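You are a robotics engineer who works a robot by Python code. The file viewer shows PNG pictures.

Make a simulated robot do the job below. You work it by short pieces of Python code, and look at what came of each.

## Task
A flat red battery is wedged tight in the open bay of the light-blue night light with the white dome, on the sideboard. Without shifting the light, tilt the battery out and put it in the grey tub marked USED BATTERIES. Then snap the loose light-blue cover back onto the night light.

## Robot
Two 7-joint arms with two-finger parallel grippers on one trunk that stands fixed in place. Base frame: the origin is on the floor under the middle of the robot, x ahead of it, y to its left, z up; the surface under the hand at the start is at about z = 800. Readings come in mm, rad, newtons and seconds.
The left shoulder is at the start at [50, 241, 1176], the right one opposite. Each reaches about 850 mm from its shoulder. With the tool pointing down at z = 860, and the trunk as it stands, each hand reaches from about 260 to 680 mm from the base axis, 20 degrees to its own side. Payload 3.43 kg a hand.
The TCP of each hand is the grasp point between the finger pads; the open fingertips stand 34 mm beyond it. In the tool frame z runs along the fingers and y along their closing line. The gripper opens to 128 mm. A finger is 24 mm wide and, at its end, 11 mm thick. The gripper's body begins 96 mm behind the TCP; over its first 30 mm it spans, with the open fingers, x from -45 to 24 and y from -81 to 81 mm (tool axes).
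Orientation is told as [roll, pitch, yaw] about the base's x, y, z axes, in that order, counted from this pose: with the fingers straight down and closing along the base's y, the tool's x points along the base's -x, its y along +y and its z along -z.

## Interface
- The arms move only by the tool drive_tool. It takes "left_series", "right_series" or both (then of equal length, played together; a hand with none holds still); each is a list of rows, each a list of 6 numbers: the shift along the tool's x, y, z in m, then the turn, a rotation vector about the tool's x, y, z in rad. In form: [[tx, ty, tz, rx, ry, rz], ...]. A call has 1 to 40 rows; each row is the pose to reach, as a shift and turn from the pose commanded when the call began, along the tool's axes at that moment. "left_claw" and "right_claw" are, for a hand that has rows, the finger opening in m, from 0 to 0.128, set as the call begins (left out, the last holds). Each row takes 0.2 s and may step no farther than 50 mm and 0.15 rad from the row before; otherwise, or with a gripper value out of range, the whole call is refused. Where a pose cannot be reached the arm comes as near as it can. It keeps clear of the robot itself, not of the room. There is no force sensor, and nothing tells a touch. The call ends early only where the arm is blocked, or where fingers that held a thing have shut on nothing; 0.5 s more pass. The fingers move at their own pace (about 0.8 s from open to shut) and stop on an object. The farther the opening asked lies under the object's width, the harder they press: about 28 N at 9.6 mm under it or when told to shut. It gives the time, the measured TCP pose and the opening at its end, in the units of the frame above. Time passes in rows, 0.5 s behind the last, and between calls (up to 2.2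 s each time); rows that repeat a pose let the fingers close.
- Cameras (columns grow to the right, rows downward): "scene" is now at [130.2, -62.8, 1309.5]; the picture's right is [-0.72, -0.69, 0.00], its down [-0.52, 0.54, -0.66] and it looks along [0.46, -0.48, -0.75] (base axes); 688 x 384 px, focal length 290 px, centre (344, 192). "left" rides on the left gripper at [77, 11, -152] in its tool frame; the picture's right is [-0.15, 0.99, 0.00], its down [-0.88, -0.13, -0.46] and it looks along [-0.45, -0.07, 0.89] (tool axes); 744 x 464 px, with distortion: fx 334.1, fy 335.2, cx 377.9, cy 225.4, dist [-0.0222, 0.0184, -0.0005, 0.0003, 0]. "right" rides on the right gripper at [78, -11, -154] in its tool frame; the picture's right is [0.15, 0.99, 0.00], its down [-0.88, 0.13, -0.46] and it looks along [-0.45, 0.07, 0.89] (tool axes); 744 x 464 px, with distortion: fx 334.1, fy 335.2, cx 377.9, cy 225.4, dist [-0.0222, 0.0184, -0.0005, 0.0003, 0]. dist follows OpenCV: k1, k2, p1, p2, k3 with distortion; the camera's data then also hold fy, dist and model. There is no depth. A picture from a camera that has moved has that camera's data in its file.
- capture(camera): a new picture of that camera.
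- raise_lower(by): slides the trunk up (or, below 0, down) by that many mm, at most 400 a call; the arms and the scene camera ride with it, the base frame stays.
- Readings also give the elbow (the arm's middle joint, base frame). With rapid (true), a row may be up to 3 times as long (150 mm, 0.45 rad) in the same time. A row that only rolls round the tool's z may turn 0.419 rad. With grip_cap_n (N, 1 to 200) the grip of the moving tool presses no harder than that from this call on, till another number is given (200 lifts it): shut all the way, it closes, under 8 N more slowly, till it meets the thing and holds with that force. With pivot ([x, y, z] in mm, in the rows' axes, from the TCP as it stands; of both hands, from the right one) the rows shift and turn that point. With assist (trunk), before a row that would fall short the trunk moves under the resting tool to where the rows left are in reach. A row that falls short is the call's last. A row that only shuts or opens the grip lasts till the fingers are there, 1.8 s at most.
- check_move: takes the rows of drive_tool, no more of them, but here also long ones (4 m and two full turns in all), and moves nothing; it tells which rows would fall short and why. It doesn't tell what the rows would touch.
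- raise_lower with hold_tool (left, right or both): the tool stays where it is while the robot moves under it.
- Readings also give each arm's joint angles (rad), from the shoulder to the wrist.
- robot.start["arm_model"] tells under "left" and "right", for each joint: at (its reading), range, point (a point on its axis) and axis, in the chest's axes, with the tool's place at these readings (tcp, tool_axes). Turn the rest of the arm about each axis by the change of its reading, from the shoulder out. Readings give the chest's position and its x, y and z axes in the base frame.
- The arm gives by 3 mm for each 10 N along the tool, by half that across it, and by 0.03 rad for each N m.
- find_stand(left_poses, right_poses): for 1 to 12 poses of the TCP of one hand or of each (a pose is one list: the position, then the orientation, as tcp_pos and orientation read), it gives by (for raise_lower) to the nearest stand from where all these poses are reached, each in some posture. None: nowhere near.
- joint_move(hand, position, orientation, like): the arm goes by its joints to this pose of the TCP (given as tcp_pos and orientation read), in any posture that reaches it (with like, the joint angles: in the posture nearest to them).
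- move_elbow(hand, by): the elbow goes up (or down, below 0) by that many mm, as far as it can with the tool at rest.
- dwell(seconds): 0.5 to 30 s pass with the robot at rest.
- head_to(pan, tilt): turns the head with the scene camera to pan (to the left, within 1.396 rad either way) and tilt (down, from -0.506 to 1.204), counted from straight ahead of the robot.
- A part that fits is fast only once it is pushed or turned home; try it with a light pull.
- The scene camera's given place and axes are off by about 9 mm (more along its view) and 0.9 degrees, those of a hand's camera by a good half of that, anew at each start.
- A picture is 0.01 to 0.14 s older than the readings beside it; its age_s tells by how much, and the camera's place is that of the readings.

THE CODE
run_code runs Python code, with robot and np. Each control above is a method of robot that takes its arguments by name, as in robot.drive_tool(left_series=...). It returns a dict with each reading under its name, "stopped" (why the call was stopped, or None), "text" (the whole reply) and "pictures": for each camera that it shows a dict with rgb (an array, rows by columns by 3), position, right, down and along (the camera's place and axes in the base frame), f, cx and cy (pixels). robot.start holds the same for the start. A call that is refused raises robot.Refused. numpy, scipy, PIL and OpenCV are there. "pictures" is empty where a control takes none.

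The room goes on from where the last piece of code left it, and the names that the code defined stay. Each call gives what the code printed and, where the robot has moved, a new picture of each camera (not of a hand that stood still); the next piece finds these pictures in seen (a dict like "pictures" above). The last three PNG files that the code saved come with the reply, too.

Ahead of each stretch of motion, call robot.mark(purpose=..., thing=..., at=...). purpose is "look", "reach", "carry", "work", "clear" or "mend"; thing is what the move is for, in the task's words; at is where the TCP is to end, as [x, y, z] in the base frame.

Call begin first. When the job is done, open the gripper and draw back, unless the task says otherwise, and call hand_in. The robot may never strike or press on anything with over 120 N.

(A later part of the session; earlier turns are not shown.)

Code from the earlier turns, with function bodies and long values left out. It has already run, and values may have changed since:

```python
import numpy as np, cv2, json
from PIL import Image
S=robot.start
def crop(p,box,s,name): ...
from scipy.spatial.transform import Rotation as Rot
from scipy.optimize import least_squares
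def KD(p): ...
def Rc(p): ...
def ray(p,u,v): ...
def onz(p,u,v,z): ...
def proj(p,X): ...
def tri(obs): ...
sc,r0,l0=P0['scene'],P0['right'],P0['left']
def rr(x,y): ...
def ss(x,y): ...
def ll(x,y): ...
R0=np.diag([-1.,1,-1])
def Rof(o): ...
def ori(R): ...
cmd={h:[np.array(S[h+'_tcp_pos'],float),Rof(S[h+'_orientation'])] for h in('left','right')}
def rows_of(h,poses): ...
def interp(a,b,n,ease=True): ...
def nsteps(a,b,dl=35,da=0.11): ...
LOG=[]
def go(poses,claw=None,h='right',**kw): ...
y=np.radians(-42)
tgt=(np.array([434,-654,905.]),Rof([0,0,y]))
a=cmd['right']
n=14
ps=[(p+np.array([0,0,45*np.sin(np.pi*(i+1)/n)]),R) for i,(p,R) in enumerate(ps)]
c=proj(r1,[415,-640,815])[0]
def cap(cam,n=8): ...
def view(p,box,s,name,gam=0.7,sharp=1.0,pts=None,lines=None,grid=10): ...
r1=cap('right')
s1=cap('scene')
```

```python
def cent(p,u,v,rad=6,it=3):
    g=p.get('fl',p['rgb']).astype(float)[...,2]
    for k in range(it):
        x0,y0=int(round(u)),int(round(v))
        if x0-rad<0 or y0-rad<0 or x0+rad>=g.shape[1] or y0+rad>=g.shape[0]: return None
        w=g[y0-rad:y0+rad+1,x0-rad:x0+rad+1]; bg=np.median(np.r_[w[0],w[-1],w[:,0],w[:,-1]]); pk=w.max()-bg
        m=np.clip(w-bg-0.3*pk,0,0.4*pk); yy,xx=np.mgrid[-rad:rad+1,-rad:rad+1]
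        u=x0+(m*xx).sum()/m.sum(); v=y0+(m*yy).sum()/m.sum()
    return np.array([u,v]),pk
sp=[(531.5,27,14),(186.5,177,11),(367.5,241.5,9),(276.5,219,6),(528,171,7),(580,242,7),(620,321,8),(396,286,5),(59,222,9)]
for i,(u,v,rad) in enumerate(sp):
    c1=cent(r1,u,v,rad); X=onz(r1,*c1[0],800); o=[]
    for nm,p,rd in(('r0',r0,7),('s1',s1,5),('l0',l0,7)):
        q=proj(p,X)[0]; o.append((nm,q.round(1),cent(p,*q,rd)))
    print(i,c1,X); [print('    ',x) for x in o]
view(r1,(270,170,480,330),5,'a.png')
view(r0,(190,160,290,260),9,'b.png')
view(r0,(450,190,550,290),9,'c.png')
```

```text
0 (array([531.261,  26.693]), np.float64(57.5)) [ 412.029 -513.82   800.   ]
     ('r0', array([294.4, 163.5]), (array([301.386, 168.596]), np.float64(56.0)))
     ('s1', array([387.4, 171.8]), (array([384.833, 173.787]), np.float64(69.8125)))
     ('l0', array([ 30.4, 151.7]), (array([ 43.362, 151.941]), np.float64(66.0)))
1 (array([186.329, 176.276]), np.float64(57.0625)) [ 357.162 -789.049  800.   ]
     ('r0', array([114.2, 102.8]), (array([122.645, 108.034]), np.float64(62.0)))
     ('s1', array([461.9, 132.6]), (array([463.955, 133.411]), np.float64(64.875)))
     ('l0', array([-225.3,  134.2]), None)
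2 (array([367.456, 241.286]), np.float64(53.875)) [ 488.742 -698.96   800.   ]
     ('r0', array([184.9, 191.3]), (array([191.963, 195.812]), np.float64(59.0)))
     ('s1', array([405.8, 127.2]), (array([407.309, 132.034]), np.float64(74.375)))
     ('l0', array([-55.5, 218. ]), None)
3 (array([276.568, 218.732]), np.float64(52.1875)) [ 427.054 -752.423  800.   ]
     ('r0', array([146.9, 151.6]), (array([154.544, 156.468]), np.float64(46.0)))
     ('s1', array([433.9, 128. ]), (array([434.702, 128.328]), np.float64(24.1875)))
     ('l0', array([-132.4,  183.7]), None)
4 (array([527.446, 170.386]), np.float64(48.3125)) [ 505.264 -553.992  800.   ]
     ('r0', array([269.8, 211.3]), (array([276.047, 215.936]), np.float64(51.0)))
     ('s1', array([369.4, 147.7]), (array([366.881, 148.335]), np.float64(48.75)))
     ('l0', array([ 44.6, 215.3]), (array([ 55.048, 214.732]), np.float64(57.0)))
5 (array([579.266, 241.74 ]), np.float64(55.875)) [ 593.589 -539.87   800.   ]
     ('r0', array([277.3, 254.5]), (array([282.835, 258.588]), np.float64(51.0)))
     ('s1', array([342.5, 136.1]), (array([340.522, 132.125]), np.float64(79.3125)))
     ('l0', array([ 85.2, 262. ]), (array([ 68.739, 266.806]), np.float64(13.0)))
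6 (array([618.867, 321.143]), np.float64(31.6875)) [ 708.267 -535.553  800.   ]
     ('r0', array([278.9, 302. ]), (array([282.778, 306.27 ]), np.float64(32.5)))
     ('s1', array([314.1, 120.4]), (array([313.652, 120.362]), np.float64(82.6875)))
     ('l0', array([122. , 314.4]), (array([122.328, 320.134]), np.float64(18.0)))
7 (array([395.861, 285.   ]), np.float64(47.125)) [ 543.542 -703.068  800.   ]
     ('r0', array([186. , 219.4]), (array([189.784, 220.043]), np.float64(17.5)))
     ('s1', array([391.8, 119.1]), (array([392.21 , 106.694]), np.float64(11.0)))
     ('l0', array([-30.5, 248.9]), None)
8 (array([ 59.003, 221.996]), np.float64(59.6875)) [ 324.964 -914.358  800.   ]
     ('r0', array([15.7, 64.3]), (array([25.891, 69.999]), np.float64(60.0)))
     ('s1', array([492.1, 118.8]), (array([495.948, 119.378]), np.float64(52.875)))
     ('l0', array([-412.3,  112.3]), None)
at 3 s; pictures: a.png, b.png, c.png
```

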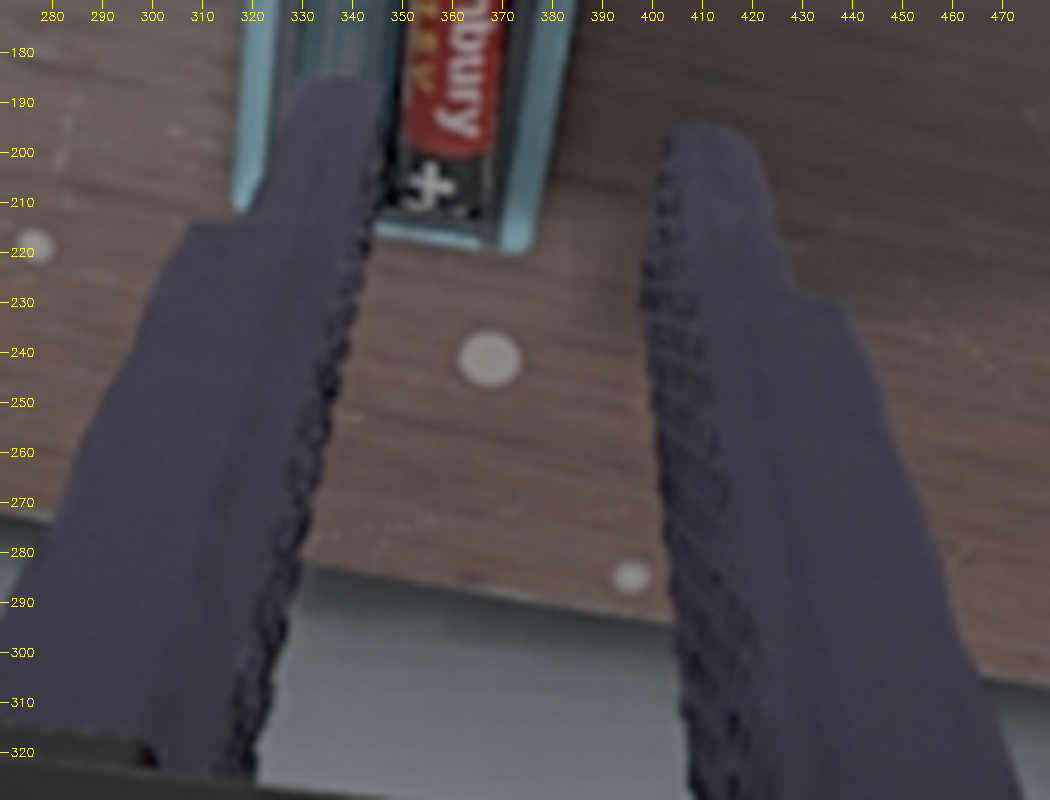

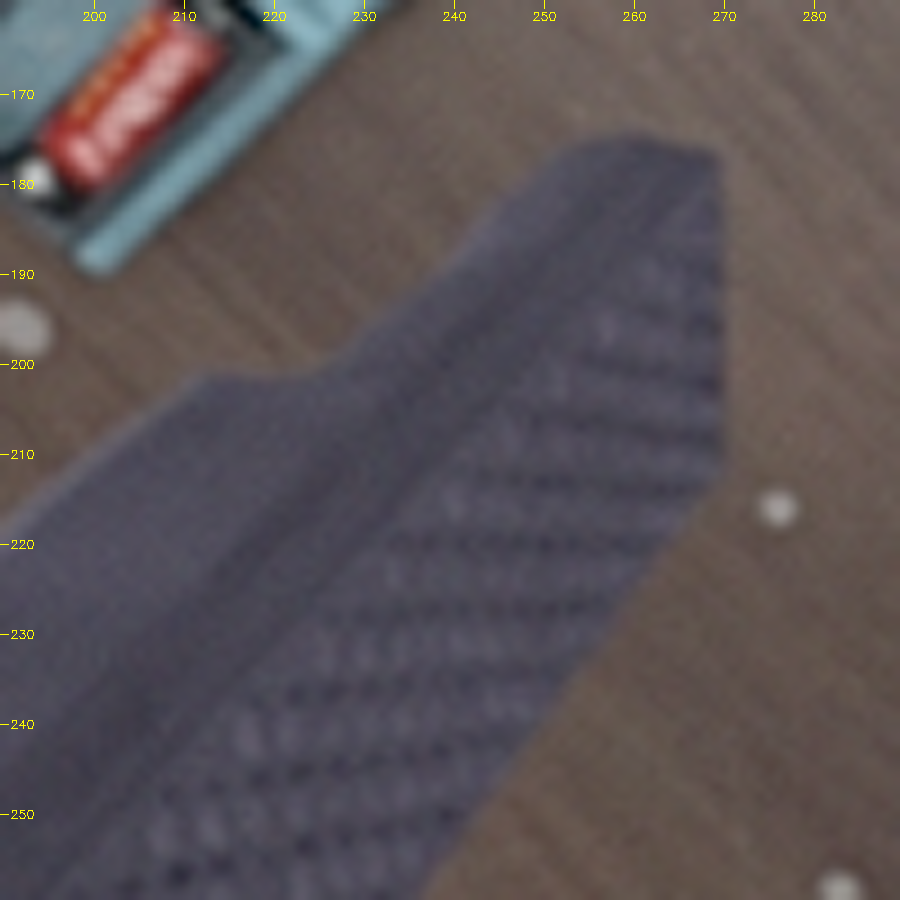

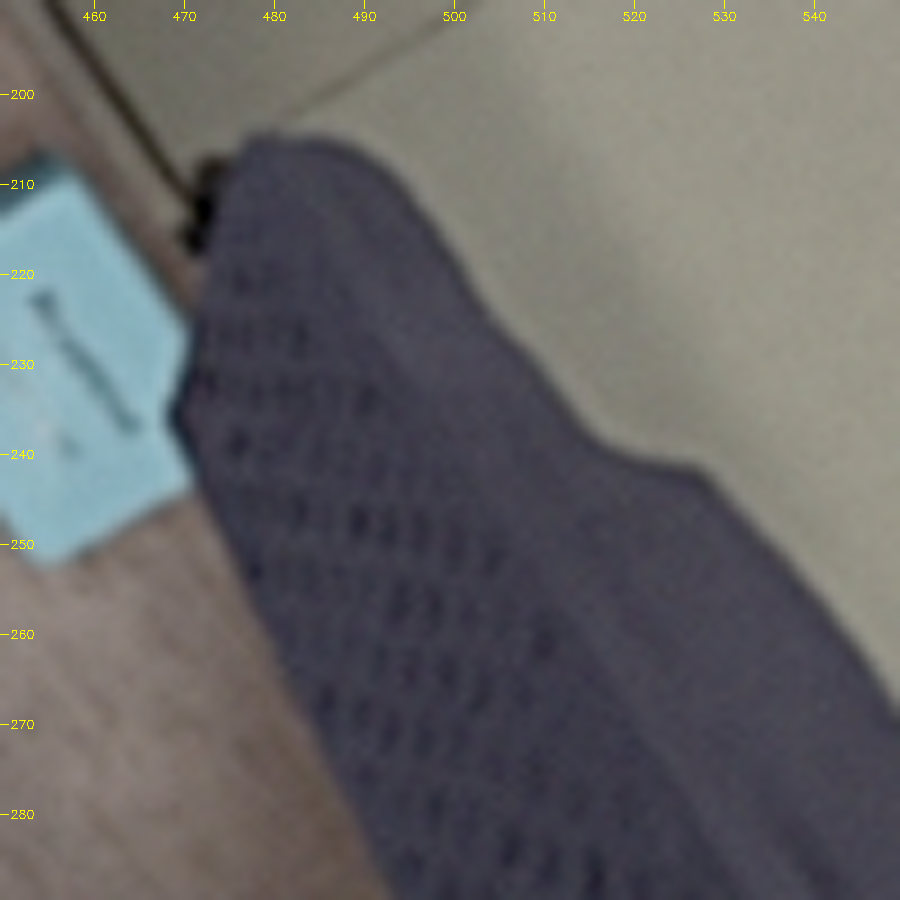

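```python
def toolcam(p,pos,o):
    R=Rof(o); return R.T@(p['position']-np.array(pos)), R.T@Rc(p)
print(toolcam(r0,S['right_tcp_pos'],S['right_orientation'])); print(toolcam(r1,LOG[0]['right_tcp_pos'],LOG[0]['right_orientation']))
tc=toolcam(r0,S['right_tcp_pos'],S['right_orientation'])
rT=dict(r0); rT['position']=tc[0]; rT['right'],rT['down'],rT['along']=tc[1].T
def corr(p,e):
    q=dict(p); R=Rc(p); U,_,Vt=np.linalg.svd(R); R=U@Vt; q['position']=p['position']+R@e[:3]; R=R@Rot.from_rotvec(e[3:6]).as_matrix(); q['right'],q['down'],q['along']=R.T; return q
PIC={'r0':(r0,'r'),'r1':(r1,'r'),'s1':(s1,'s'),'l0':(l0,'l')}
OBS={0:{'r1':(531.26,26.69),'r0':(301.39,168.6),'s1':(384.83,173.79),'l0':(43.36,151.94)},
1:{'r1':(186.33,176.28),'r0':(122.65,108.03),'s1':(463.96,133.41)},
2:{'r1':(367.46,241.29),'r0':tuple(cent(r0,191.6,196,5)[0]),'s1':(405.1,127.3)},
3:{'r1':(276.57,218.73),'r0':(154.54,156.47),'s1':(434.6,128.2)},
4:{'r1':(527.45,170.39),'r0':(276.05,215.94),'s1':(366.88,148.34),'l0':(55.05,214.73)},
5:{'r1':(579.27,241.74),'r0':(282.84,258.59)},
6:{'r1':(618.87,321.14),'r0':(282.78,306.27),'l0':tuple(cent(l0,128,312,5)[0])},
8:{'r1':(59.0,222.0),'r0':(25.89,70.0)},
9:{'r0':tuple(cent(r0,363,248,4)[0]),'l0':tuple(cent(l0,165,225.6,4)[0]),'s1':tuple(cent(s1,310,171,2)[0])},
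10:{'r0':tuple(cent(r0,447.5,299,5)[0]),'l0':tuple(cent(l0,292,260.5,5)[0])}}
FING=[(1,-64.1,269.8,176.7),(-1,-64.1,270.3,211.5),(1,64.1,477,204.2),(-1,64.1,468,235.5),(1,-17.15,347,186.3),(1,17.15,403,194),(-1,17.15,397.3,226)]
def BA(fw=1/0.8):
    names=list(PIC); ids=list(OBS)
    def un(x):
        E={'r':x[0:6],'s':x[6:12],'l':x[12:18]}; z=x[18]; a=x[19]; dz=x[20]
        N={n:x[21+6*i:27+6*i] for i,n in enumerate(names)}; X=x[21+6*len(names):].reshape(-1,2); return E,z,a,dz,N,X
    def f(x):
        E,z,a,dz,N,X=un(x); C={n:corr(corr(PIC[n][0],N[n]),E[PIC[n][1]]) for n in names}; res=[]
        for n in names:
            I=[j for j,i in enumerate(ids) if n in OBS[i]]
            if I: res+=list(((proj(C[n],np.c_[X[I],np.full(len(I),z)])-np.array([OBS[ids[j]][n] for j in I]))/0.25).ravel())
        c=corr(rT,E['r']); F=np.array(FING)
        res+=list(((proj(c,np.c_[F[:,0]*a,F[:,1],np.full(len(F),34+dz)])-F[:,2:])*fw).ravel())
        res+=[(a-11.5)/1,dz/0.7]
        for k,sg in(('r',.6),('l',.6),('s',1)): res+=list(E[k]/(sg*np.array([5,5,8,.01,.01,.01])))
        for n in names: res+=list(N[n]/np.array([.4,.4,.4,.0015,.0015,.0015]))
        return np.array(res)
    x0=np.r_[np.zeros(18),800,11.5,0,np.zeros(6*len(names)),np.array([onz(PIC[list(OBS[i])[0]][0],*list(OBS[i].values())[0],800)[:2] for i in ids]).ravel()]
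    o=least_squares(f,x0,x_scale='jac',loss='soft_l1',f_scale=2); E,z,a,dz,N,X=un(o.x); sd=np.sqrt(np.diag(np.linalg.inv(o.jac.T@o.jac)))
    print('cost',o.cost,len(o.fun),'z',z,sd[18],'a',a,dz,'max res',np.abs(o.fun).max()); [print(k,E[k][:3],E[k][3:]*1000) for k in E]; print('sd r',sd[:6])
    C={n:corr(corr(PIC[n][0],N[n]),E[PIC[n][1]]) for n in names}
    F=np.array(FING); print((proj(corr(rT,E['r']),np.c_[F[:,0]*a,F[:,1],np.full(len(F),34+dz)])-F[:,2:]).round(1).tolist())
    return E,z,C,{i:np.r_[X[j],z] for j,i in enumerate(ids)}
E,zt,C,SP=BA(0.01)
E,zt,C,SP=BA()
print(SP)
```

```text
(array([  77.1,  -10.3, -153.2]), array([[ 0.147, -0.88 , -0.452],
       [ 0.989,  0.131,  0.068],
       [-0.   , -0.457,  0.89 ]]))
(array([  78.959,  -12.257, -154.505]), array([[ 0.147, -0.88 , -0.452],
       [ 0.989,  0.131,  0.067],
       [ 0.   , -0.457,  0.889]]))
cost 39.850258906155936 116 z 795.2875191786159 3.7245235702930723 a 11.49896704701302 -2.2879578661597113e-05 max res 6.492076940308834
r [ 4.304 -1.899 -2.317] [ 12.857 -11.428   5.204]
s [ 3.383  1.066 21.301] [-2.247  4.435 -7.471]
l [-2.19  -0.782 -7.138] [1.571 1.173 1.842]
sd r [1.875 2.321 3.428 0.003 0.003 0.004]
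[[-2.7, -2.6], [-2.9, -1.8], [2.4, -1.6], [1.7, 0.2], [-0.5, -1.6], [0.4, -1.7], [-0.2, 0.4]]
cost 42.56912213143829 116 z 799.9408142547549 1.3423494330092756 a 11.282606036830556 0.11417817547773118 max res 6.4413535416479135
r [ 3.886 -2.59  -6.858] [11.488 -9.914  6.465]
s [ 4.364 -0.053 18.164] [-1.492  4.426 -6.455]
l [ -1.942  -0.305 -12.107] [1.734 1.289 2.463]
sd r [0.463 0.698 0.993 0.003 0.002 0.002]
[[-0.0, -0.2], [-0.3, -1.0], [0.3, -0.3], [-0.0, 0.2], [0.4, 0.4], [-0.0, 0.1], [-0.3, 0.7]]
{0: array([ 407.987, -505.989,  799.941]), 1: array([ 349.166, -785.516,  799.941]), 2: array([ 483.497, -694.608,  799.941]), 3: array([ 420.599, -748.515,  799.941]), 4: array([ 501.678, -548.09 ,  799.941]), 5: array([ 590.248, -535.045,  799.941]), 6: array([ 704.44 , -532.594,  799.941]), 8: array([ 314.995, -913.151,  799.941]), 9: array([ 543.66 , -383.667,  799.941]), 10: array([ 639.08 , -202.822,  799.941])}
at 3 s; pictures: none, as the robot has not moved
```

```python
q=robot.capture(camera='right'); print(q['text']); print(LOG[0]['text'])
def FK(r,h='right'):
    m=S['arm_model'][h]; T=np.eye(4)
    for a0,a,p,ax in zip(m['at'],r[h+'_joint angles'],m['point'],m['axis']):
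        ax=np.array(ax)/np.linalg.norm(ax); Rm=Rot.from_rotvec(ax*(a-a0)).as_matrix(); M=np.eye(4); M[:3,:3]=Rm; M[:3,3]=p-Rm@p; T=T@M
    A=np.array(r['chest axes']).T
    return np.array(r['chest position'])+A@(T[:3,:3]@m['tcp']+T[:3,3]), ori(A@T[:3,:3]@np.array(m['tool_axes']).T)
print(FK(LOG[0]))
for i in OBS: print(i,{n:(proj(C[n],SP[i])[0]-OBS[i][n]).round(1).tolist() for n in OBS[i]})
def T3(**k): 
    X,e=tri([(C[n],*k[n]) for n in k]); return X,np.array(e).tolist()
print('switch',T3(r1=(364.8,124.4),r0=(215.7,154.7),s1=(421.5,142.6)))
print('plus',T3(r1=(355.8,206.3),r0=(193.3,179.2),s1=(414.9,130)))
print('far left corner',T3(r1=(375.8,220.6),r0=(200.8,190.8)))
print('far right corner',T3(r1=(315.3,212),r0=(174.8,167.8)))
print('slot end',T3(r1=(341,119.3),r0=(208.6,145.2)))
print('bat neg top',T3(r1=(362.5,152.5),r0=(211.3,162.8)))
print('bat red end',T3(r1=(359,201),r0=(196.3,178.2)))
```

```text
taken
t: 3.3
left_tcp_pos: [439.2, -26.6, 1111.2]
left_orientation: [0.002, 0.0, 0.0]
left_width: 128.3
left_joint angles: [2.009, 0.096, -1.606, 1.342, -1.147, 1.676, -1.881]
left_elbow: [332.4, 250.0, 1307.0]
right_tcp_pos: [436.7, -652.8, 905.4]
right_orientation: [-0.002, 0.006, -0.728]
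right_width: 34.3
right_joint angles: [-1.058, 2.044, 0.415, 0.895, -0.93, 1.223, -2.869]
right_elbow: [187.3, -511.5, 1235.5]
right joints allow a turn about the tool's z of: [6.283, -0.175]
trunk travel left (down, up): [-347.0, 54.0]
chest position: [-0.3, -0.3, 1176.3]
chest axes: [[1.0, 0.0, 0.0001], [0.0, 1.0, 0.0], [-0.0001, 0.0, 1.0]]
head pan, tilt: [-0.806, 0.845]
(array([ 436.326, -653.955,  905.033]), array([-0.003,  0.003, -0.728]))
0 {'r1': [-0.0, -0.0], 'r0': [-0.0, 0.2], 's1': [-0.1, -0.2], 'l0': [0.1, -0.2]}
1 {'r1': [0.0, -0.0], 'r0': [-0.1, -0.0], 's1': [-0.2, 0.1]}
2 {'r1': [0.1, -0.0], 'r0': [-0.1, 0.0], 's1': [0.2, -0.1]}
3 {'r1': [0.0, 0.0], 'r0': [-0.1, -0.0], 's1': [-0.0, 0.2]}
4 {'r1': [0.0, -0.1], 'r0': [-0.2, 0.2], 's1': [0.0, -0.3], 'l0': [0.1, -0.1]}
5 {'r1': [-0.0, -0.1], 'r0': [-0.1, 0.2]}
6 {'r1': [-0.1, 0.3], 'r0': [0.6, -0.6], 'l0': [0.1, -0.0]}
8 {'r1': [-0.0, 0.1], 'r0': [0.1, -0.1]}
9 {'r0': [0.9, -0.1], 'l0': [-0.8, 1.6], 's1': [0.0, 0.4]}
10 {'r0': [-0.2, 0.1], 'l0': [0.2, -0.2]}
switch (array([ 394.734, -634.167,  828.481]), [[0.3, -0.1], [-0.1, 0.3], [0.2, 0.1]])
plus (array([ 443.533, -677.696,  819.781]), [[-0.2, 0.0], [0.1, 0.0], [-0.0, -0.0]])
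far left corner (array([ 469.194, -675.616,  804.156]), [[0.3, 0.2], [-0.0, -0.2]])
far right corner (array([ 432.385, -712.41 ,  808.436]), [[0.0, 0.0], [-0.0, -0.0]])
slot end (array([ 383.216, -647.492,  820.494]), [[-0.2, -0.1], [0.1, 0.1]])
bat neg top (array([ 412.914, -649.164,  813.883]), [[0.8, 0.4], [-0.2, -0.4]])
bat red end (array([ 441.427, -673.049,  819.151]), [[-0.1, -0.1], [0.0, 0.0]])
at 3 s; pictures: none, as the robot has not moved
```

```python
from scipy.ndimage import map_coordinates
def frame(o,yaw):
    return np.array([o[0],o[1],0.]),Rot.from_euler('z',yaw).as_matrix()
def ortho(p,fr,z,ur,vr,s,name=None,gam=0.7,sharp=1.0,grid=5):
    o,R=fr; U=np.arange(ur[0],ur[1],1/s); V=np.arange(vr[0],vr[1],1/s); uu,vv=np.meshgrid(U,V,indexing='ij')
    X=np.c_[uu.ravel(),vv.ravel(),np.full(uu.size,z)]@R.T+o
    Y=(X-p['position'])@Rc(p); x=Y[:,0]/Y[:,2]; yy=Y[:,1]/Y[:,2]; K,D=KD(p); r2=x*x+yy*yy; k=1+D[0]*r2+D[1]*r2*r2
    mx=(K[0,0]*(x*k+2*D[2]*x*yy+D[3]*(r2+2*x*x))+K[0,2]).reshape(uu.shape).astype(np.float32); my=(K[1,1]*(yy*k+D[2]*(r2+2*yy*yy)+2*D[3]*x*yy)+K[1,2]).reshape(uu.shape).astype(np.float32)
    im=p.get('fl',p['rgb']).astype(np.float32); im=im+sharp*(im-cv2.GaussianBlur(im,(0,0),1.3))
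    im=cv2.remap(im,mx,my,cv2.INTER_CUBIC); im=np.ascontiguousarray((np.clip(im/255,0,1)**gam*255).astype(np.uint8))
    if grid:
        for u in range(int(np.ceil(ur[0]/grid))*grid,int(ur[1]),grid):
            i=int((u-ur[0])*s); cv2.putText(im,str(u),(2,i+4),0,0.4,(255,255,0),1)
            for v in range(int(np.ceil(vr[0]/grid))*grid,int(vr[1]),grid): cv2.circle(im,(int((v-vr[0])*s),i),1,(255,255,0),-1)
        for v in range(int(np.ceil(vr[0]/grid))*grid,int(vr[1]),grid): cv2.putText(im,str(v),(int((v-vr[0])*s)-8,12),0,0.4,(255,255,0),1)
    if name: Image.fromarray(im).save(name)
    return im
LF=frame((423.5,-669.5),np.radians(-42))
toL=lambda X,fr=None:(np.array(X)-(fr or LF)[0])@(fr or LF)[1]
frL=lambda X,fr=None:np.array(X,float)@(fr or LF)[1].T+(fr or LF)[0]
for z,nm in((806,'a.png'),(813,'b.png'),(822,'c.png')):
    Image.fromarray(np.hstack([ortho(C[n],LF,z,(-100,48),(-35,35),7) for n in('r1','r0','s1')])).save(nm)
```

```text
at 3 s; pictures: a.png, b.png, c.png
```

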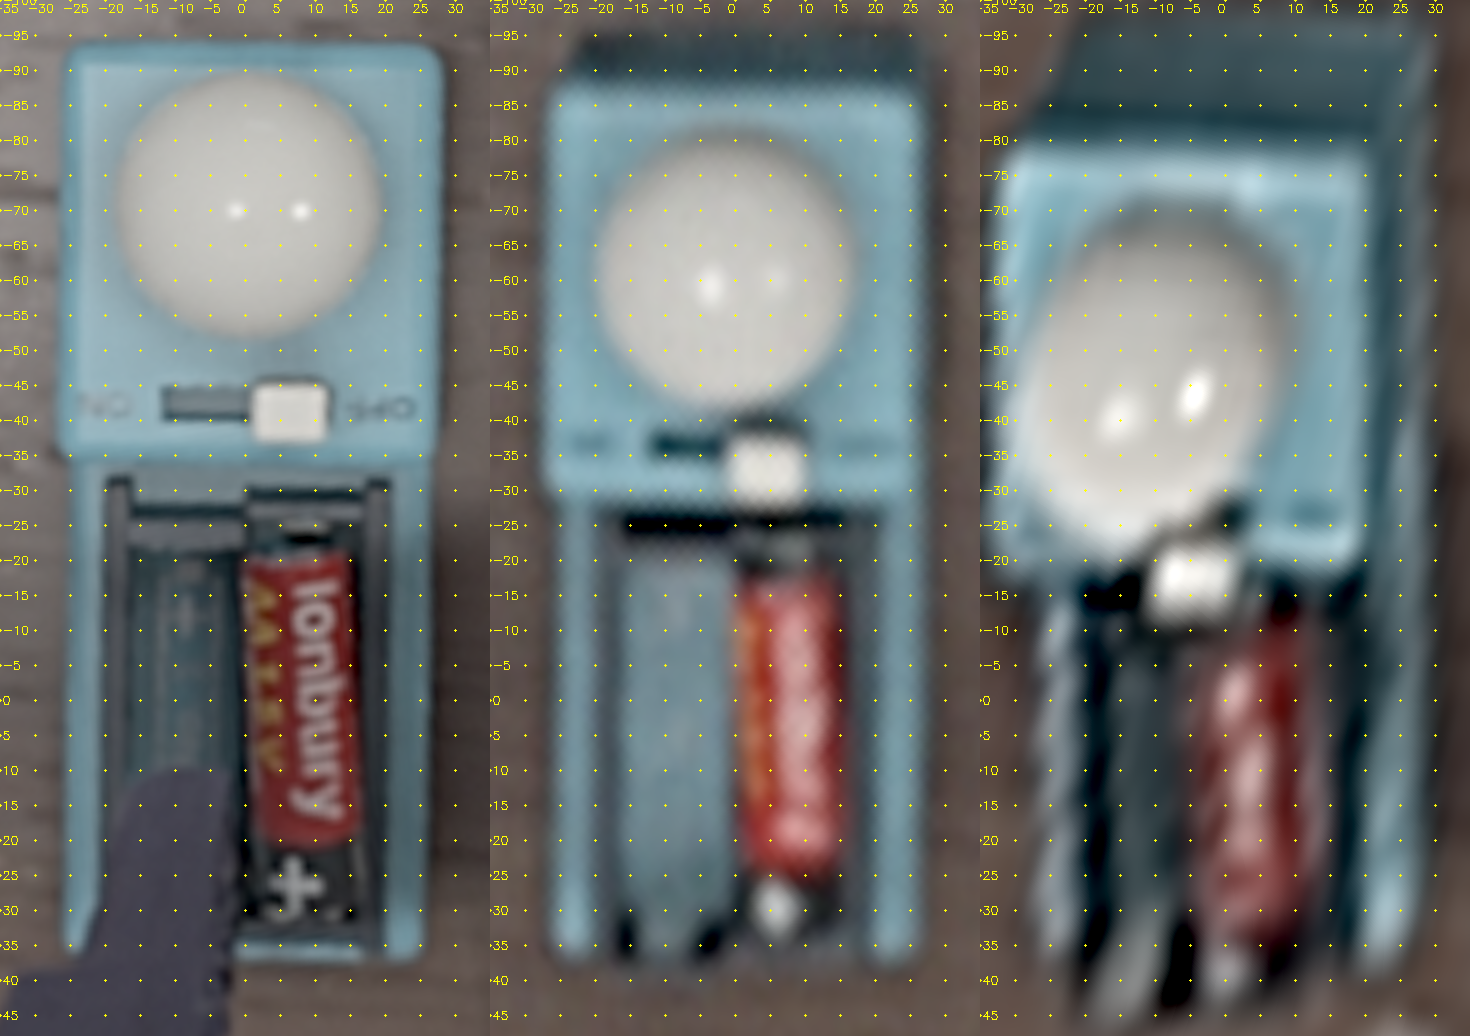

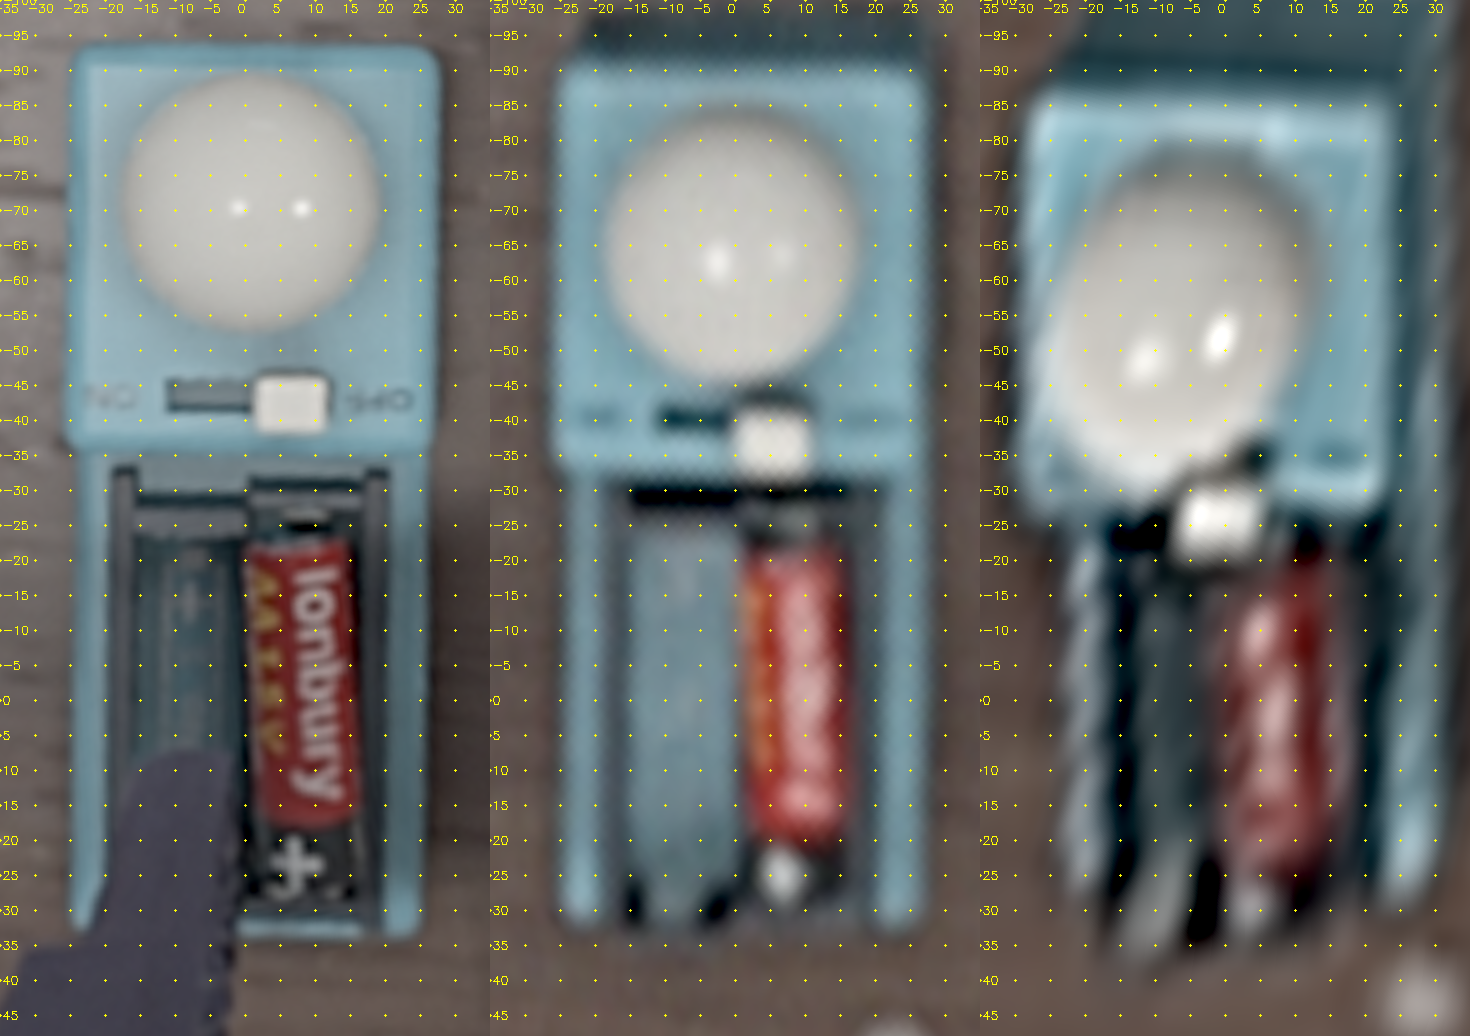

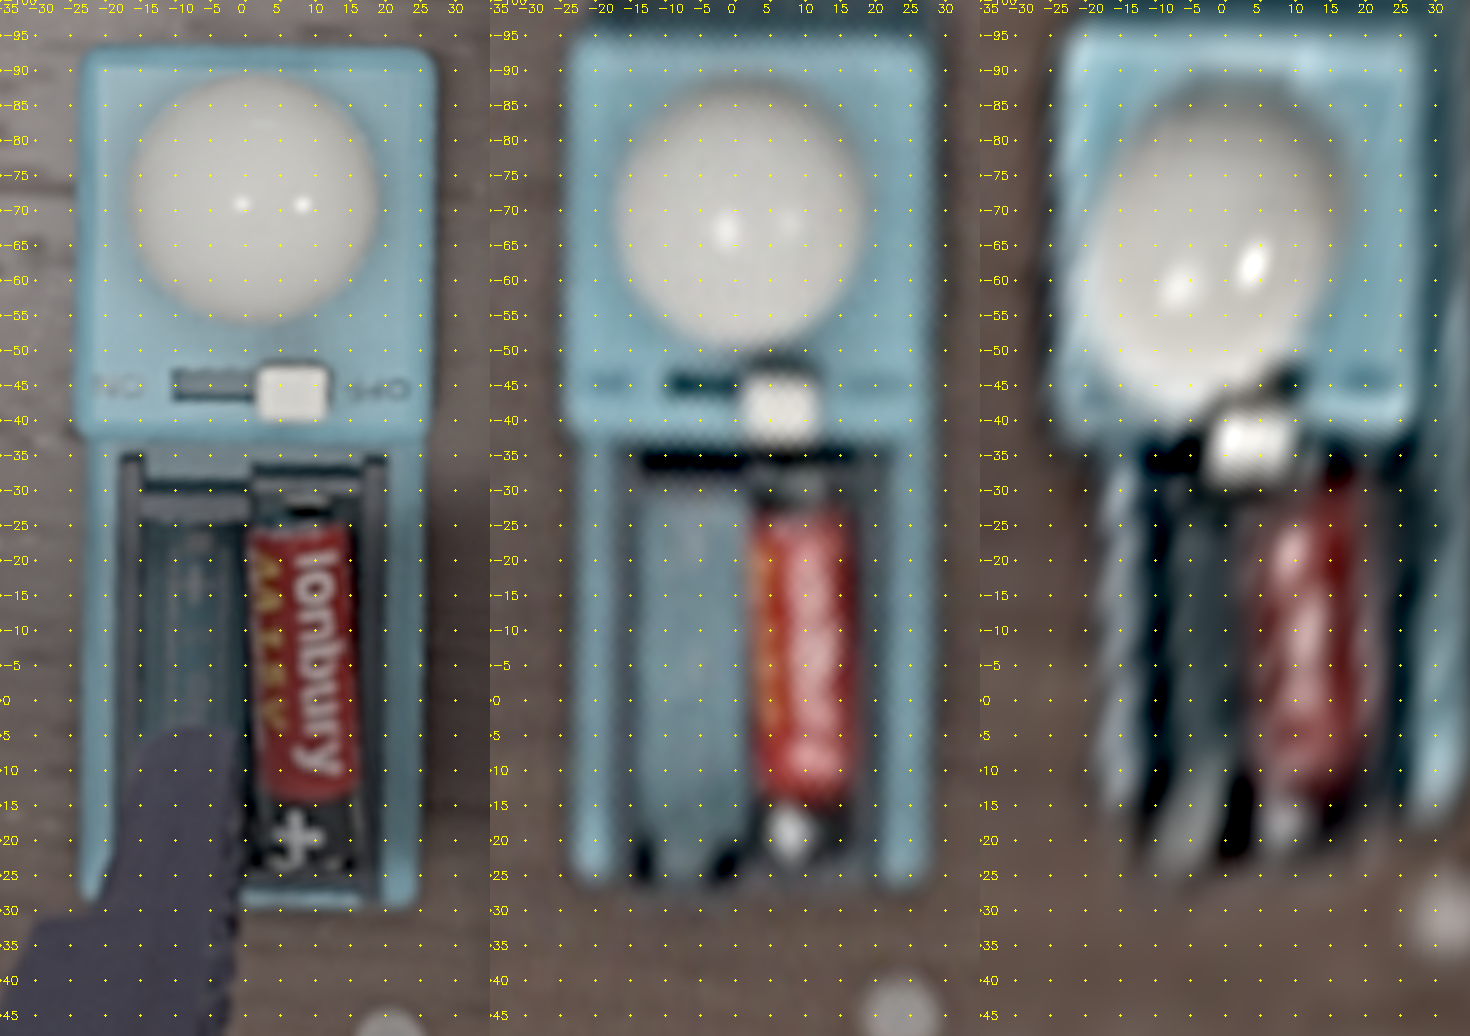

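```python
print({n:toL(C[n]['position']) for n in C})
ortho(C['r1'],LF,806,(-42,42),(-30,30),14,'a.png',gam=0.55,sharp=1.5)
ortho(C['r0'],LF,806,(-42,42),(-30,30),14,'b.png',gam=0.55,sharp=1.5)
ortho(C['s1'],LF,806,(-42,55),(-35,30),12,'c.png',gam=0.55,sharp=0)
```

```text
{'r0': array([-326.962,   70.076, 1339.743]), 'r1': array([ -85.317,   11.951, 1065.197]), 's1': array([-612.295,  249.348, 1295.938]), 'l0': array([-486.587,  441.252, 1272.179])}
at 3 s; pictures: a.png, b.png, c.png
```

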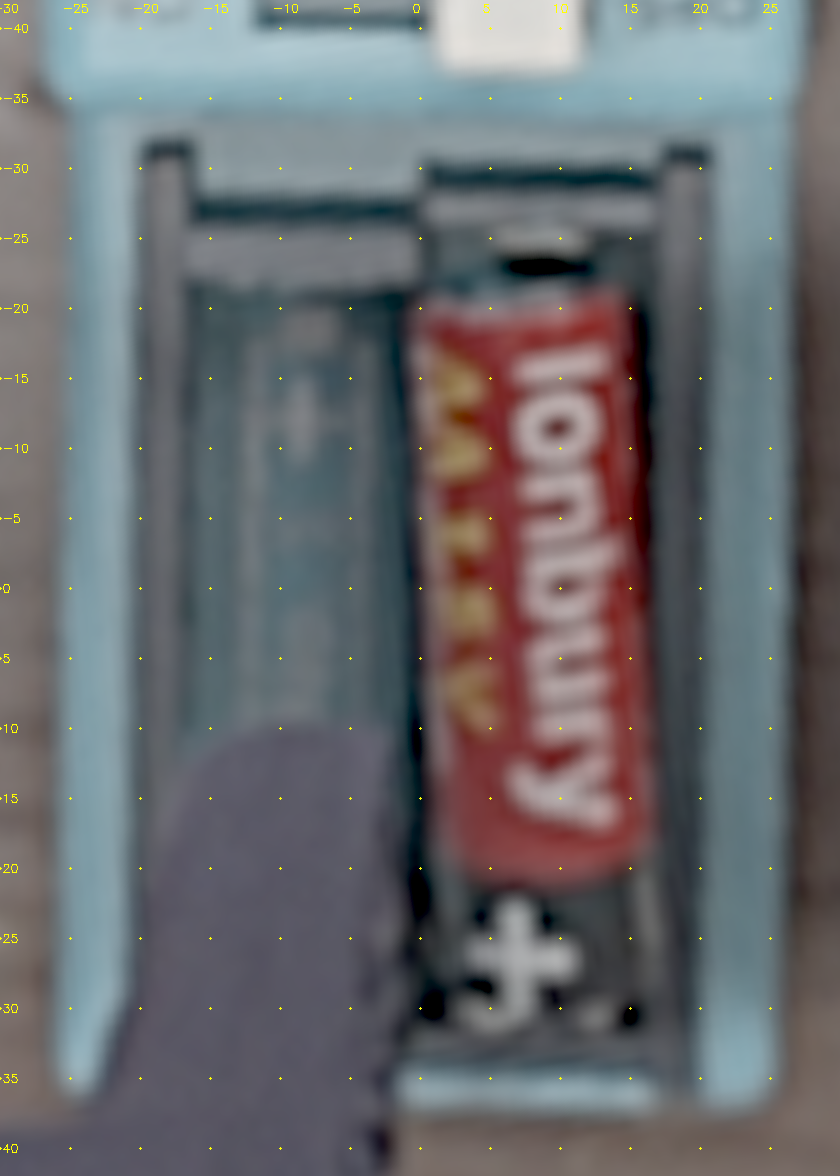

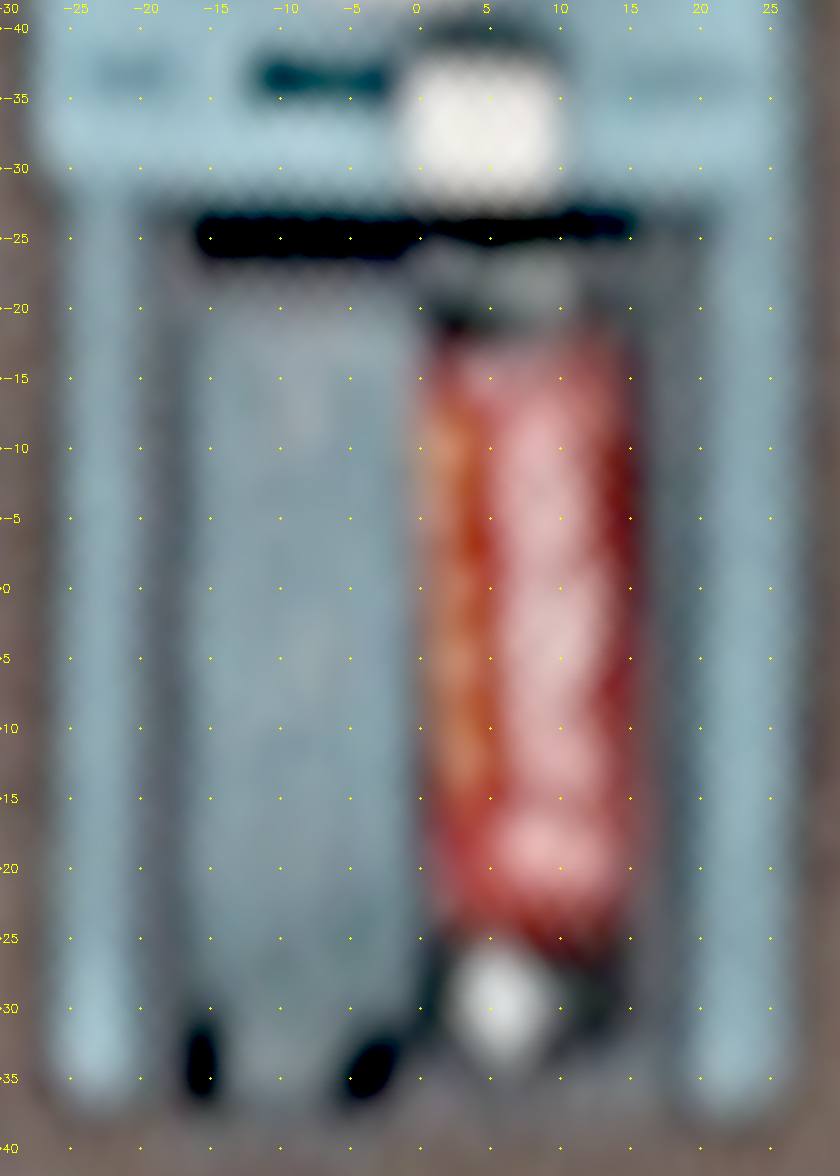

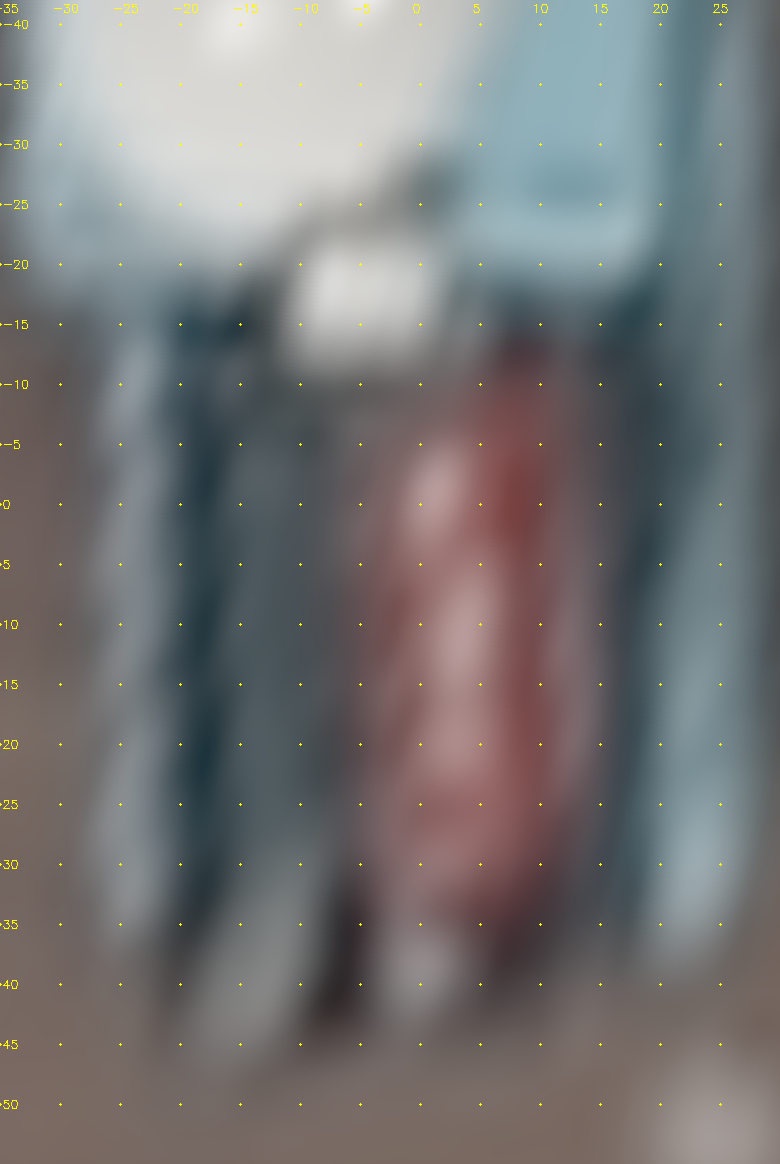

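```python
yb=np.radians(-39.5); phi=np.radians(8)
Rg=Rof([phi,0,yb]); B=frL([0,8.37,813.1])
grasp=(B-Rg[:,2]*34.5,Rg); pre=(grasp[0]-Rg[:,2]*16,Rg)
ub=np.array([np.cos(yb),np.sin(yb),0]); vb=np.array([-np.sin(yb),np.cos(yb),0])
def about(pose,piv,axis,ang):
    M=Rot.from_rotvec(np.array(axis)*ang).as_matrix(); return (piv+M@(pose[0]-piv),M@pose[1])
tl=[about(grasp,B-24.5*ub,vb,-np.radians(a)) for a in(10,20,28)]
up=(tl[-1][0]+[0,0,60],tl[-1][1])
print(grasp[0],pre[0],[(p,ori(R)) for p,R in tl])
print(robot.check_move(right_series=rows_of('right',[pre,grasp]+tl+[up]))['text'])
```

```text
[ 426.047 -666.985  847.264] [ 424.63  -668.703  863.109] [(array([ 421.182, -662.974,  851.   ]), array([ 0.14 , -0.175, -0.689])), (array([ 415.89 , -658.613,  853.583]), array([ 0.14 , -0.349, -0.689])), (array([ 411.457, -654.959,  854.767]), array([ 0.14 , -0.489, -0.689]))]
right hand would fall short: row 1, 2 (row 1: joint 1, 7 at its end (1 is at the shoulder); short by 16.0 mm and 0.052 rad; another posture of the arm reaches the last pose; with assist the robot looks for a place from which the rows are in reach)
at 3 s; pictures: scene
```

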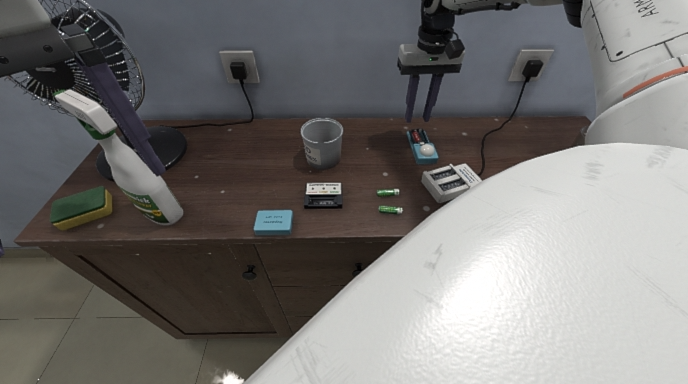

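```python
m=S['arm_model']['right']; LIM=np.array(m['range'])
def fkq(q,dz=0):
    T=np.eye(4); el=None
    for i,(a0,a,p,ax) in enumerate(zip(m['at'],q,m['point'],m['axis'])):
        if i==3: el=T[:3,:3]@p+T[:3,3]
        ax=np.array(ax)/np.linalg.norm(ax); Rm=Rot.from_rotvec(ax*(a-a0)).as_matrix(); M=np.eye(4); M[:3,:3]=Rm; M[:3,3]=p-Rm@p; T=T@M
    c=np.array([-0.3,-0.3,1176.3+dz]); return c+T[:3,:3]@m['tcp']+T[:3,3],T[:3,:3]@np.array(m['tool_axes']).T,c+el
def ik(pose,q0,dz=0,q3=None):
    def f(q):
        p,R,el=fkq(q,dz); r=np.r_[p-pose[0],300*Rot.from_matrix(R.T@pose[1]).as_rotvec(),0.5*(q-q0)]
        return r if q3 is None else np.r_[r,100*(q[2]-q3)]
    o=least_squares(f,q0); return o.x,np.linalg.norm(o.fun[:6])
qn=np.array(LOG[0]['right_joint angles'])
for ph in(0,8):
  Rg_=Rof([np.radians(ph),0,yb]); g=(B-Rg_[:,2]*34.5,Rg_)
  for dz in(50,0,-80,-160):
    for q3 in(0,0.4,0.8):
        q0=qn.copy(); q,e=ik(g,q0,dz,q3); print(ph,dz,q,round(e,2),fkq(q,dz)[2])
```

```text
0 50 [-1.408  2.265  0.     0.719 -0.153  0.963 -3.234] 0.0 [ 248.613 -479.704 1238.778]
0 50 [-1.453  2.135  0.4    0.719 -0.599  1.013 -3.081] 0.0 [ 222.85  -499.334 1228.308]
0 50 [-1.575  2.045  0.8    0.719 -0.937  1.091 -2.989] 0.0 [ 204.031 -510.632 1211.664]
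0 0 [-1.192  2.217  0.     0.824 -0.356  1.012 -3.146] 0.0 [ 230.453 -488.967 1226.813]
0 0 [-1.247  2.069  0.4    0.824 -0.782  1.096 -2.995] 0.0 [ 202.52  -510.001 1208.195]
0 0 [-1.394  1.975  0.8    0.824 -1.08   1.19  -2.918] 0.0 [ 185.118 -520.834 1186.261]
0 -80 [-0.917  2.179  0.     0.892 -0.576  1.16  -3.049] 0.0 [ 202.292 -495.964 1188.095]
0 -80 [-0.98   2.021  0.4    0.892 -0.963  1.275 -2.922] 0.0 [ 177.74  -517.203 1159.995]
0 -80 [-1.146  1.925  0.8    0.892 -1.222  1.381 -2.866] 0.0 [ 165.751 -527.189 1133.43 ]
0 -160 [-0.744  2.199  0.     0.858 -0.659  1.34  -3.027] 0.0 [ 187.671 -492.3   1136.824]
0 -160 [-0.802  2.046  0.4    0.858 -1.025  1.46  -2.918] 0.0 [ 169.477 -513.514 1106.441]
0 -160 [-0.959  1.951  0.8    0.858 -1.283  1.569 -2.87 ] 0.0 [ 162.776 -523.987 1078.588]
8 50 [-1.469  2.215  0.     0.63   0.063  1.035 -3.408] 0.01 [ 236.97  -489.274 1225.318]
8 50 [-1.511  2.101  0.4    0.631 -0.37   1.053 -3.271] 0.01 [ 214.043 -504.904 1217.731]
8 50 [-1.625  2.022  0.8    0.631 -0.713  1.104 -3.175] 0.0 [ 196.897 -514.109 1204.347]
8 0 [-1.225  2.161  0.     0.752 -0.173  1.06  -3.311] 0.0 [ 218.747 -499.007 1215.999]
8 0 [-1.279  2.028  0.4    0.752 -0.593  1.113 -3.164] 0.0 [ 192.648 -516.211 1200.042]
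8 0 [-1.423  1.942  0.8    0.752 -0.895  1.185 -3.078] 0.0 [ 176.278 -525.086 1180.972]
8 -80 [-0.92   2.116  0.     0.829 -0.443  1.189 -3.181] 0.0 [ 189.62  -506.531 1177.808]
8 -80 [-0.984  1.972  0.4    0.829 -0.826  1.279 -3.051] 0.0 [ 166.554 -523.837 1151.928]
8 -80 [-1.152  1.885  0.8    0.829 -1.083  1.367 -2.987] 0.0 [ 155.423 -531.804 1128.096]
8 -160 [-0.735  2.137  0.     0.796 -0.551  1.365 -3.128] 0.0 [ 175.981 -503.137 1126.128]
8 -160 [-0.795  1.997  0.4    0.796 -0.914  1.463 -3.018] 0.0 [ 159.097 -520.502 1097.871]
8 -160 [-0.952  1.911  0.8    0.796 -1.17   1.556 -2.963] 0.0 [ 152.988 -528.932 1072.682]
at 3 s; pictures: none, as the robot has not moved
```

```python
print('bottle base',onz(C['s1'],168,214,800),'top',[onz(C['s1'],70,97,z) for z in(1030,1060)])
Xc=onz(C['s1'],273,220,816); print('cover',Xc); Xt,e=T3(s1=(322,130),r0=(327,276),l0=(94,265)); print('tub',Xt,e)
for dz in(-110,):
  for ph in(0,5):
    Rg_=Rof([np.radians(ph),0,yb]); g=(B-Rg_[:,2]*34.5,Rg_)
    for nm,ps in(('g',g),('t25',about(g,B-24.5*ub,vb,-.44))):
        for q3 in(.4,.7): print(ph,nm,*ik(ps,qn,dz,q3))
  for nm,ps in(('tubhi',(np.r_[Xt[:2],960],Rof([0,0,yb]))),('tubhi2',(np.r_[Xt[:2],960],Rof([0,0,-1.4]))),('cov',(np.r_[Xc[:2],840],Rof([0,0,np.radians(-136)]))),('cov44',(np.r_[Xc[:2],840],Rof([0,0,np.radians(44)])))):
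    for q3 in(.4,.7): print(nm,*ik(ps,qn,dz,q3))
```

```text
bottle base [662.138 -87.117 800.   ] top [array([ 781.274,  -75.611, 1030.   ]), array([ 708.405,  -75.485, 1060.   ])]
cover [ 478.165 -227.981  816.   ]
tub [ 553.038 -440.077  888.701] [[0.1, -0.2], [0.1, -0.2], [0.4, 0.0]]
0 g [-0.902  2.022  0.4    0.891 -0.999  1.346 -2.913] 0.0004566734325780785
0 g [-1.019  1.945  0.7    0.891 -1.198  1.429 -2.87 ] 0.0007272529836764012
0 t25 [ 0.007  1.181  0.426  1.601 -2.209  1.604 -2.643] 2.496496628479958
0 t25 [-0.55   1.409  0.7    1.611 -1.962  1.361 -2.509] 0.004640279724651106
5 g [-0.896  1.989  0.4    0.856 -0.925  1.346 -2.984] 0.00027873860804590833
5 g [-1.015  1.916  0.7    0.856 -1.123  1.421 -2.938] 0.00048242038809024116
5 t25 [ 0.008  1.154  0.482  1.555 -2.158  1.589 -2.722] 7.35990790195898
5 t25 [-0.462  1.331  0.7    1.585 -1.937  1.372 -2.617] 0.005746757786930537
tubhi [-0.842  2.534  0.4    0.984 -0.705  1.424 -2.502] 0.0006099011290563183
tubhi [-0.928  2.423  0.7    0.984 -0.959  1.522 -2.412] 0.0007284308099436796
tubhi2 [-0.842  2.534  0.4    0.985 -0.705  1.424 -1.792] 0.0015089951767189953
tubhi2 [-0.928  2.423  0.7    0.985 -0.959  1.522 -1.701] 0.001766374384454465
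cov [-0.791  2.774  0.4    1.718 -0.731  0.868 -0.197] 0.005422220537708835
cov [-0.941  2.556  0.7    1.718 -1.066  1.075  0.002] 0.005661101680709141
cov44 [-0.791  2.774  0.4    1.718 -0.731  0.868 -3.339] 0.0010205076618989433
cov44 [-0.941  2.556  0.7    1.718 -1.066  1.075 -3.14 ] 0.0009118003329064478
at 3 s; pictures: none, as the robot has not moved
```

```python
phi=np.radians(4); Rg=Rof([phi,0,yb]); grasp=(B-Rg[:,2]*34.5,Rg); pre=(grasp[0]-Rg[:,2]*14,Rg)
robot.mark(purpose='reach',thing='flat red battery',at=list(map(float,grasp[0])))
r=robot.raise_lower(by=-110,hold_tool='both'); print(r['text']); rl=r
tl=[about(grasp,B-24.5*ub,vb,-np.radians(a)) for a in(10,20,28)]; up=(tl[-1][0]+[0,0,60],tl[-1][1])
ck=robot.check_move(right_series=rows_of('right',[pre,grasp]+tl+[up]))['text']; print(ck); print(FK(r))
r2=cap('right'); s2=cap('scene')
if 'every row is in reach' in ck and np.linalg.norm(np.array(r['right_tcp_pos'])-cmd['right'][0])<5:
    r=go(interp(cmd['right'],pre,4),claw=22); print(r['right_joint angles'],FK(r))
    r3=cap('right'); s3=cap('scene'); rd3=r
    view(r3,(300,100,440,260),7,'a.png')
    c=proj(corr(s3,E['s']),B)[0].astype(int); view(s3,(c[0]-30,c[1]-30,c[0]+30,c[1]+30),14,'b.png',sharp=0)
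```

```text
t: 5.5
left_tcp_pos: [440.0, -26.7, 1111.6]
left_orientation: [0.002, 0.0, 0.0]
left_width: 128.3
left_joint angles: [2.168, -0.002, -1.52, 1.033, -1.061, 1.901, -2.005]
left_elbow: [308.3, 219.5, 1242.0]
right_tcp_pos: [437.4, -654.1, 906.3]
right_orientation: [-0.001, 0.002, -0.728]
right_width: 34.3
right_joint angles: [-0.799, 2.073, 0.4, 0.859, -1.009, 1.471, -2.861]
right_elbow: [175.7, -508.0, 1160.9]
trunk travel left (down, up): [-237.0, 164.0]
chest position: [0.0, 0.5, 1065.7]
chest axes: [[1.0, 0.0, 0.0], [0.0, 1.0, 0.0], [0.0, 0.0, 1.0]]
head pan, tilt: [-0.806, 0.845]
every row is in reach
(array([ 437.242, -653.382,  905.839]), array([ 0.   ,  0.001, -0.728]))
stopped None t 6.8 cmd [ 426.949 -665.89   861.482] [ 0.07   0.    -0.689] meas [429.9, -666.5, 861.5] [0.07, -0.003, -0.686] w 22.2
[-0.89, 2.002, 0.428, 0.836, -0.955, 1.384, -2.976] (array([ 430.28 , -665.846,  860.997]), array([ 0.072, -0.002, -0.688]))
at 7 s; pictures: scene, right, a.png, b.png
```

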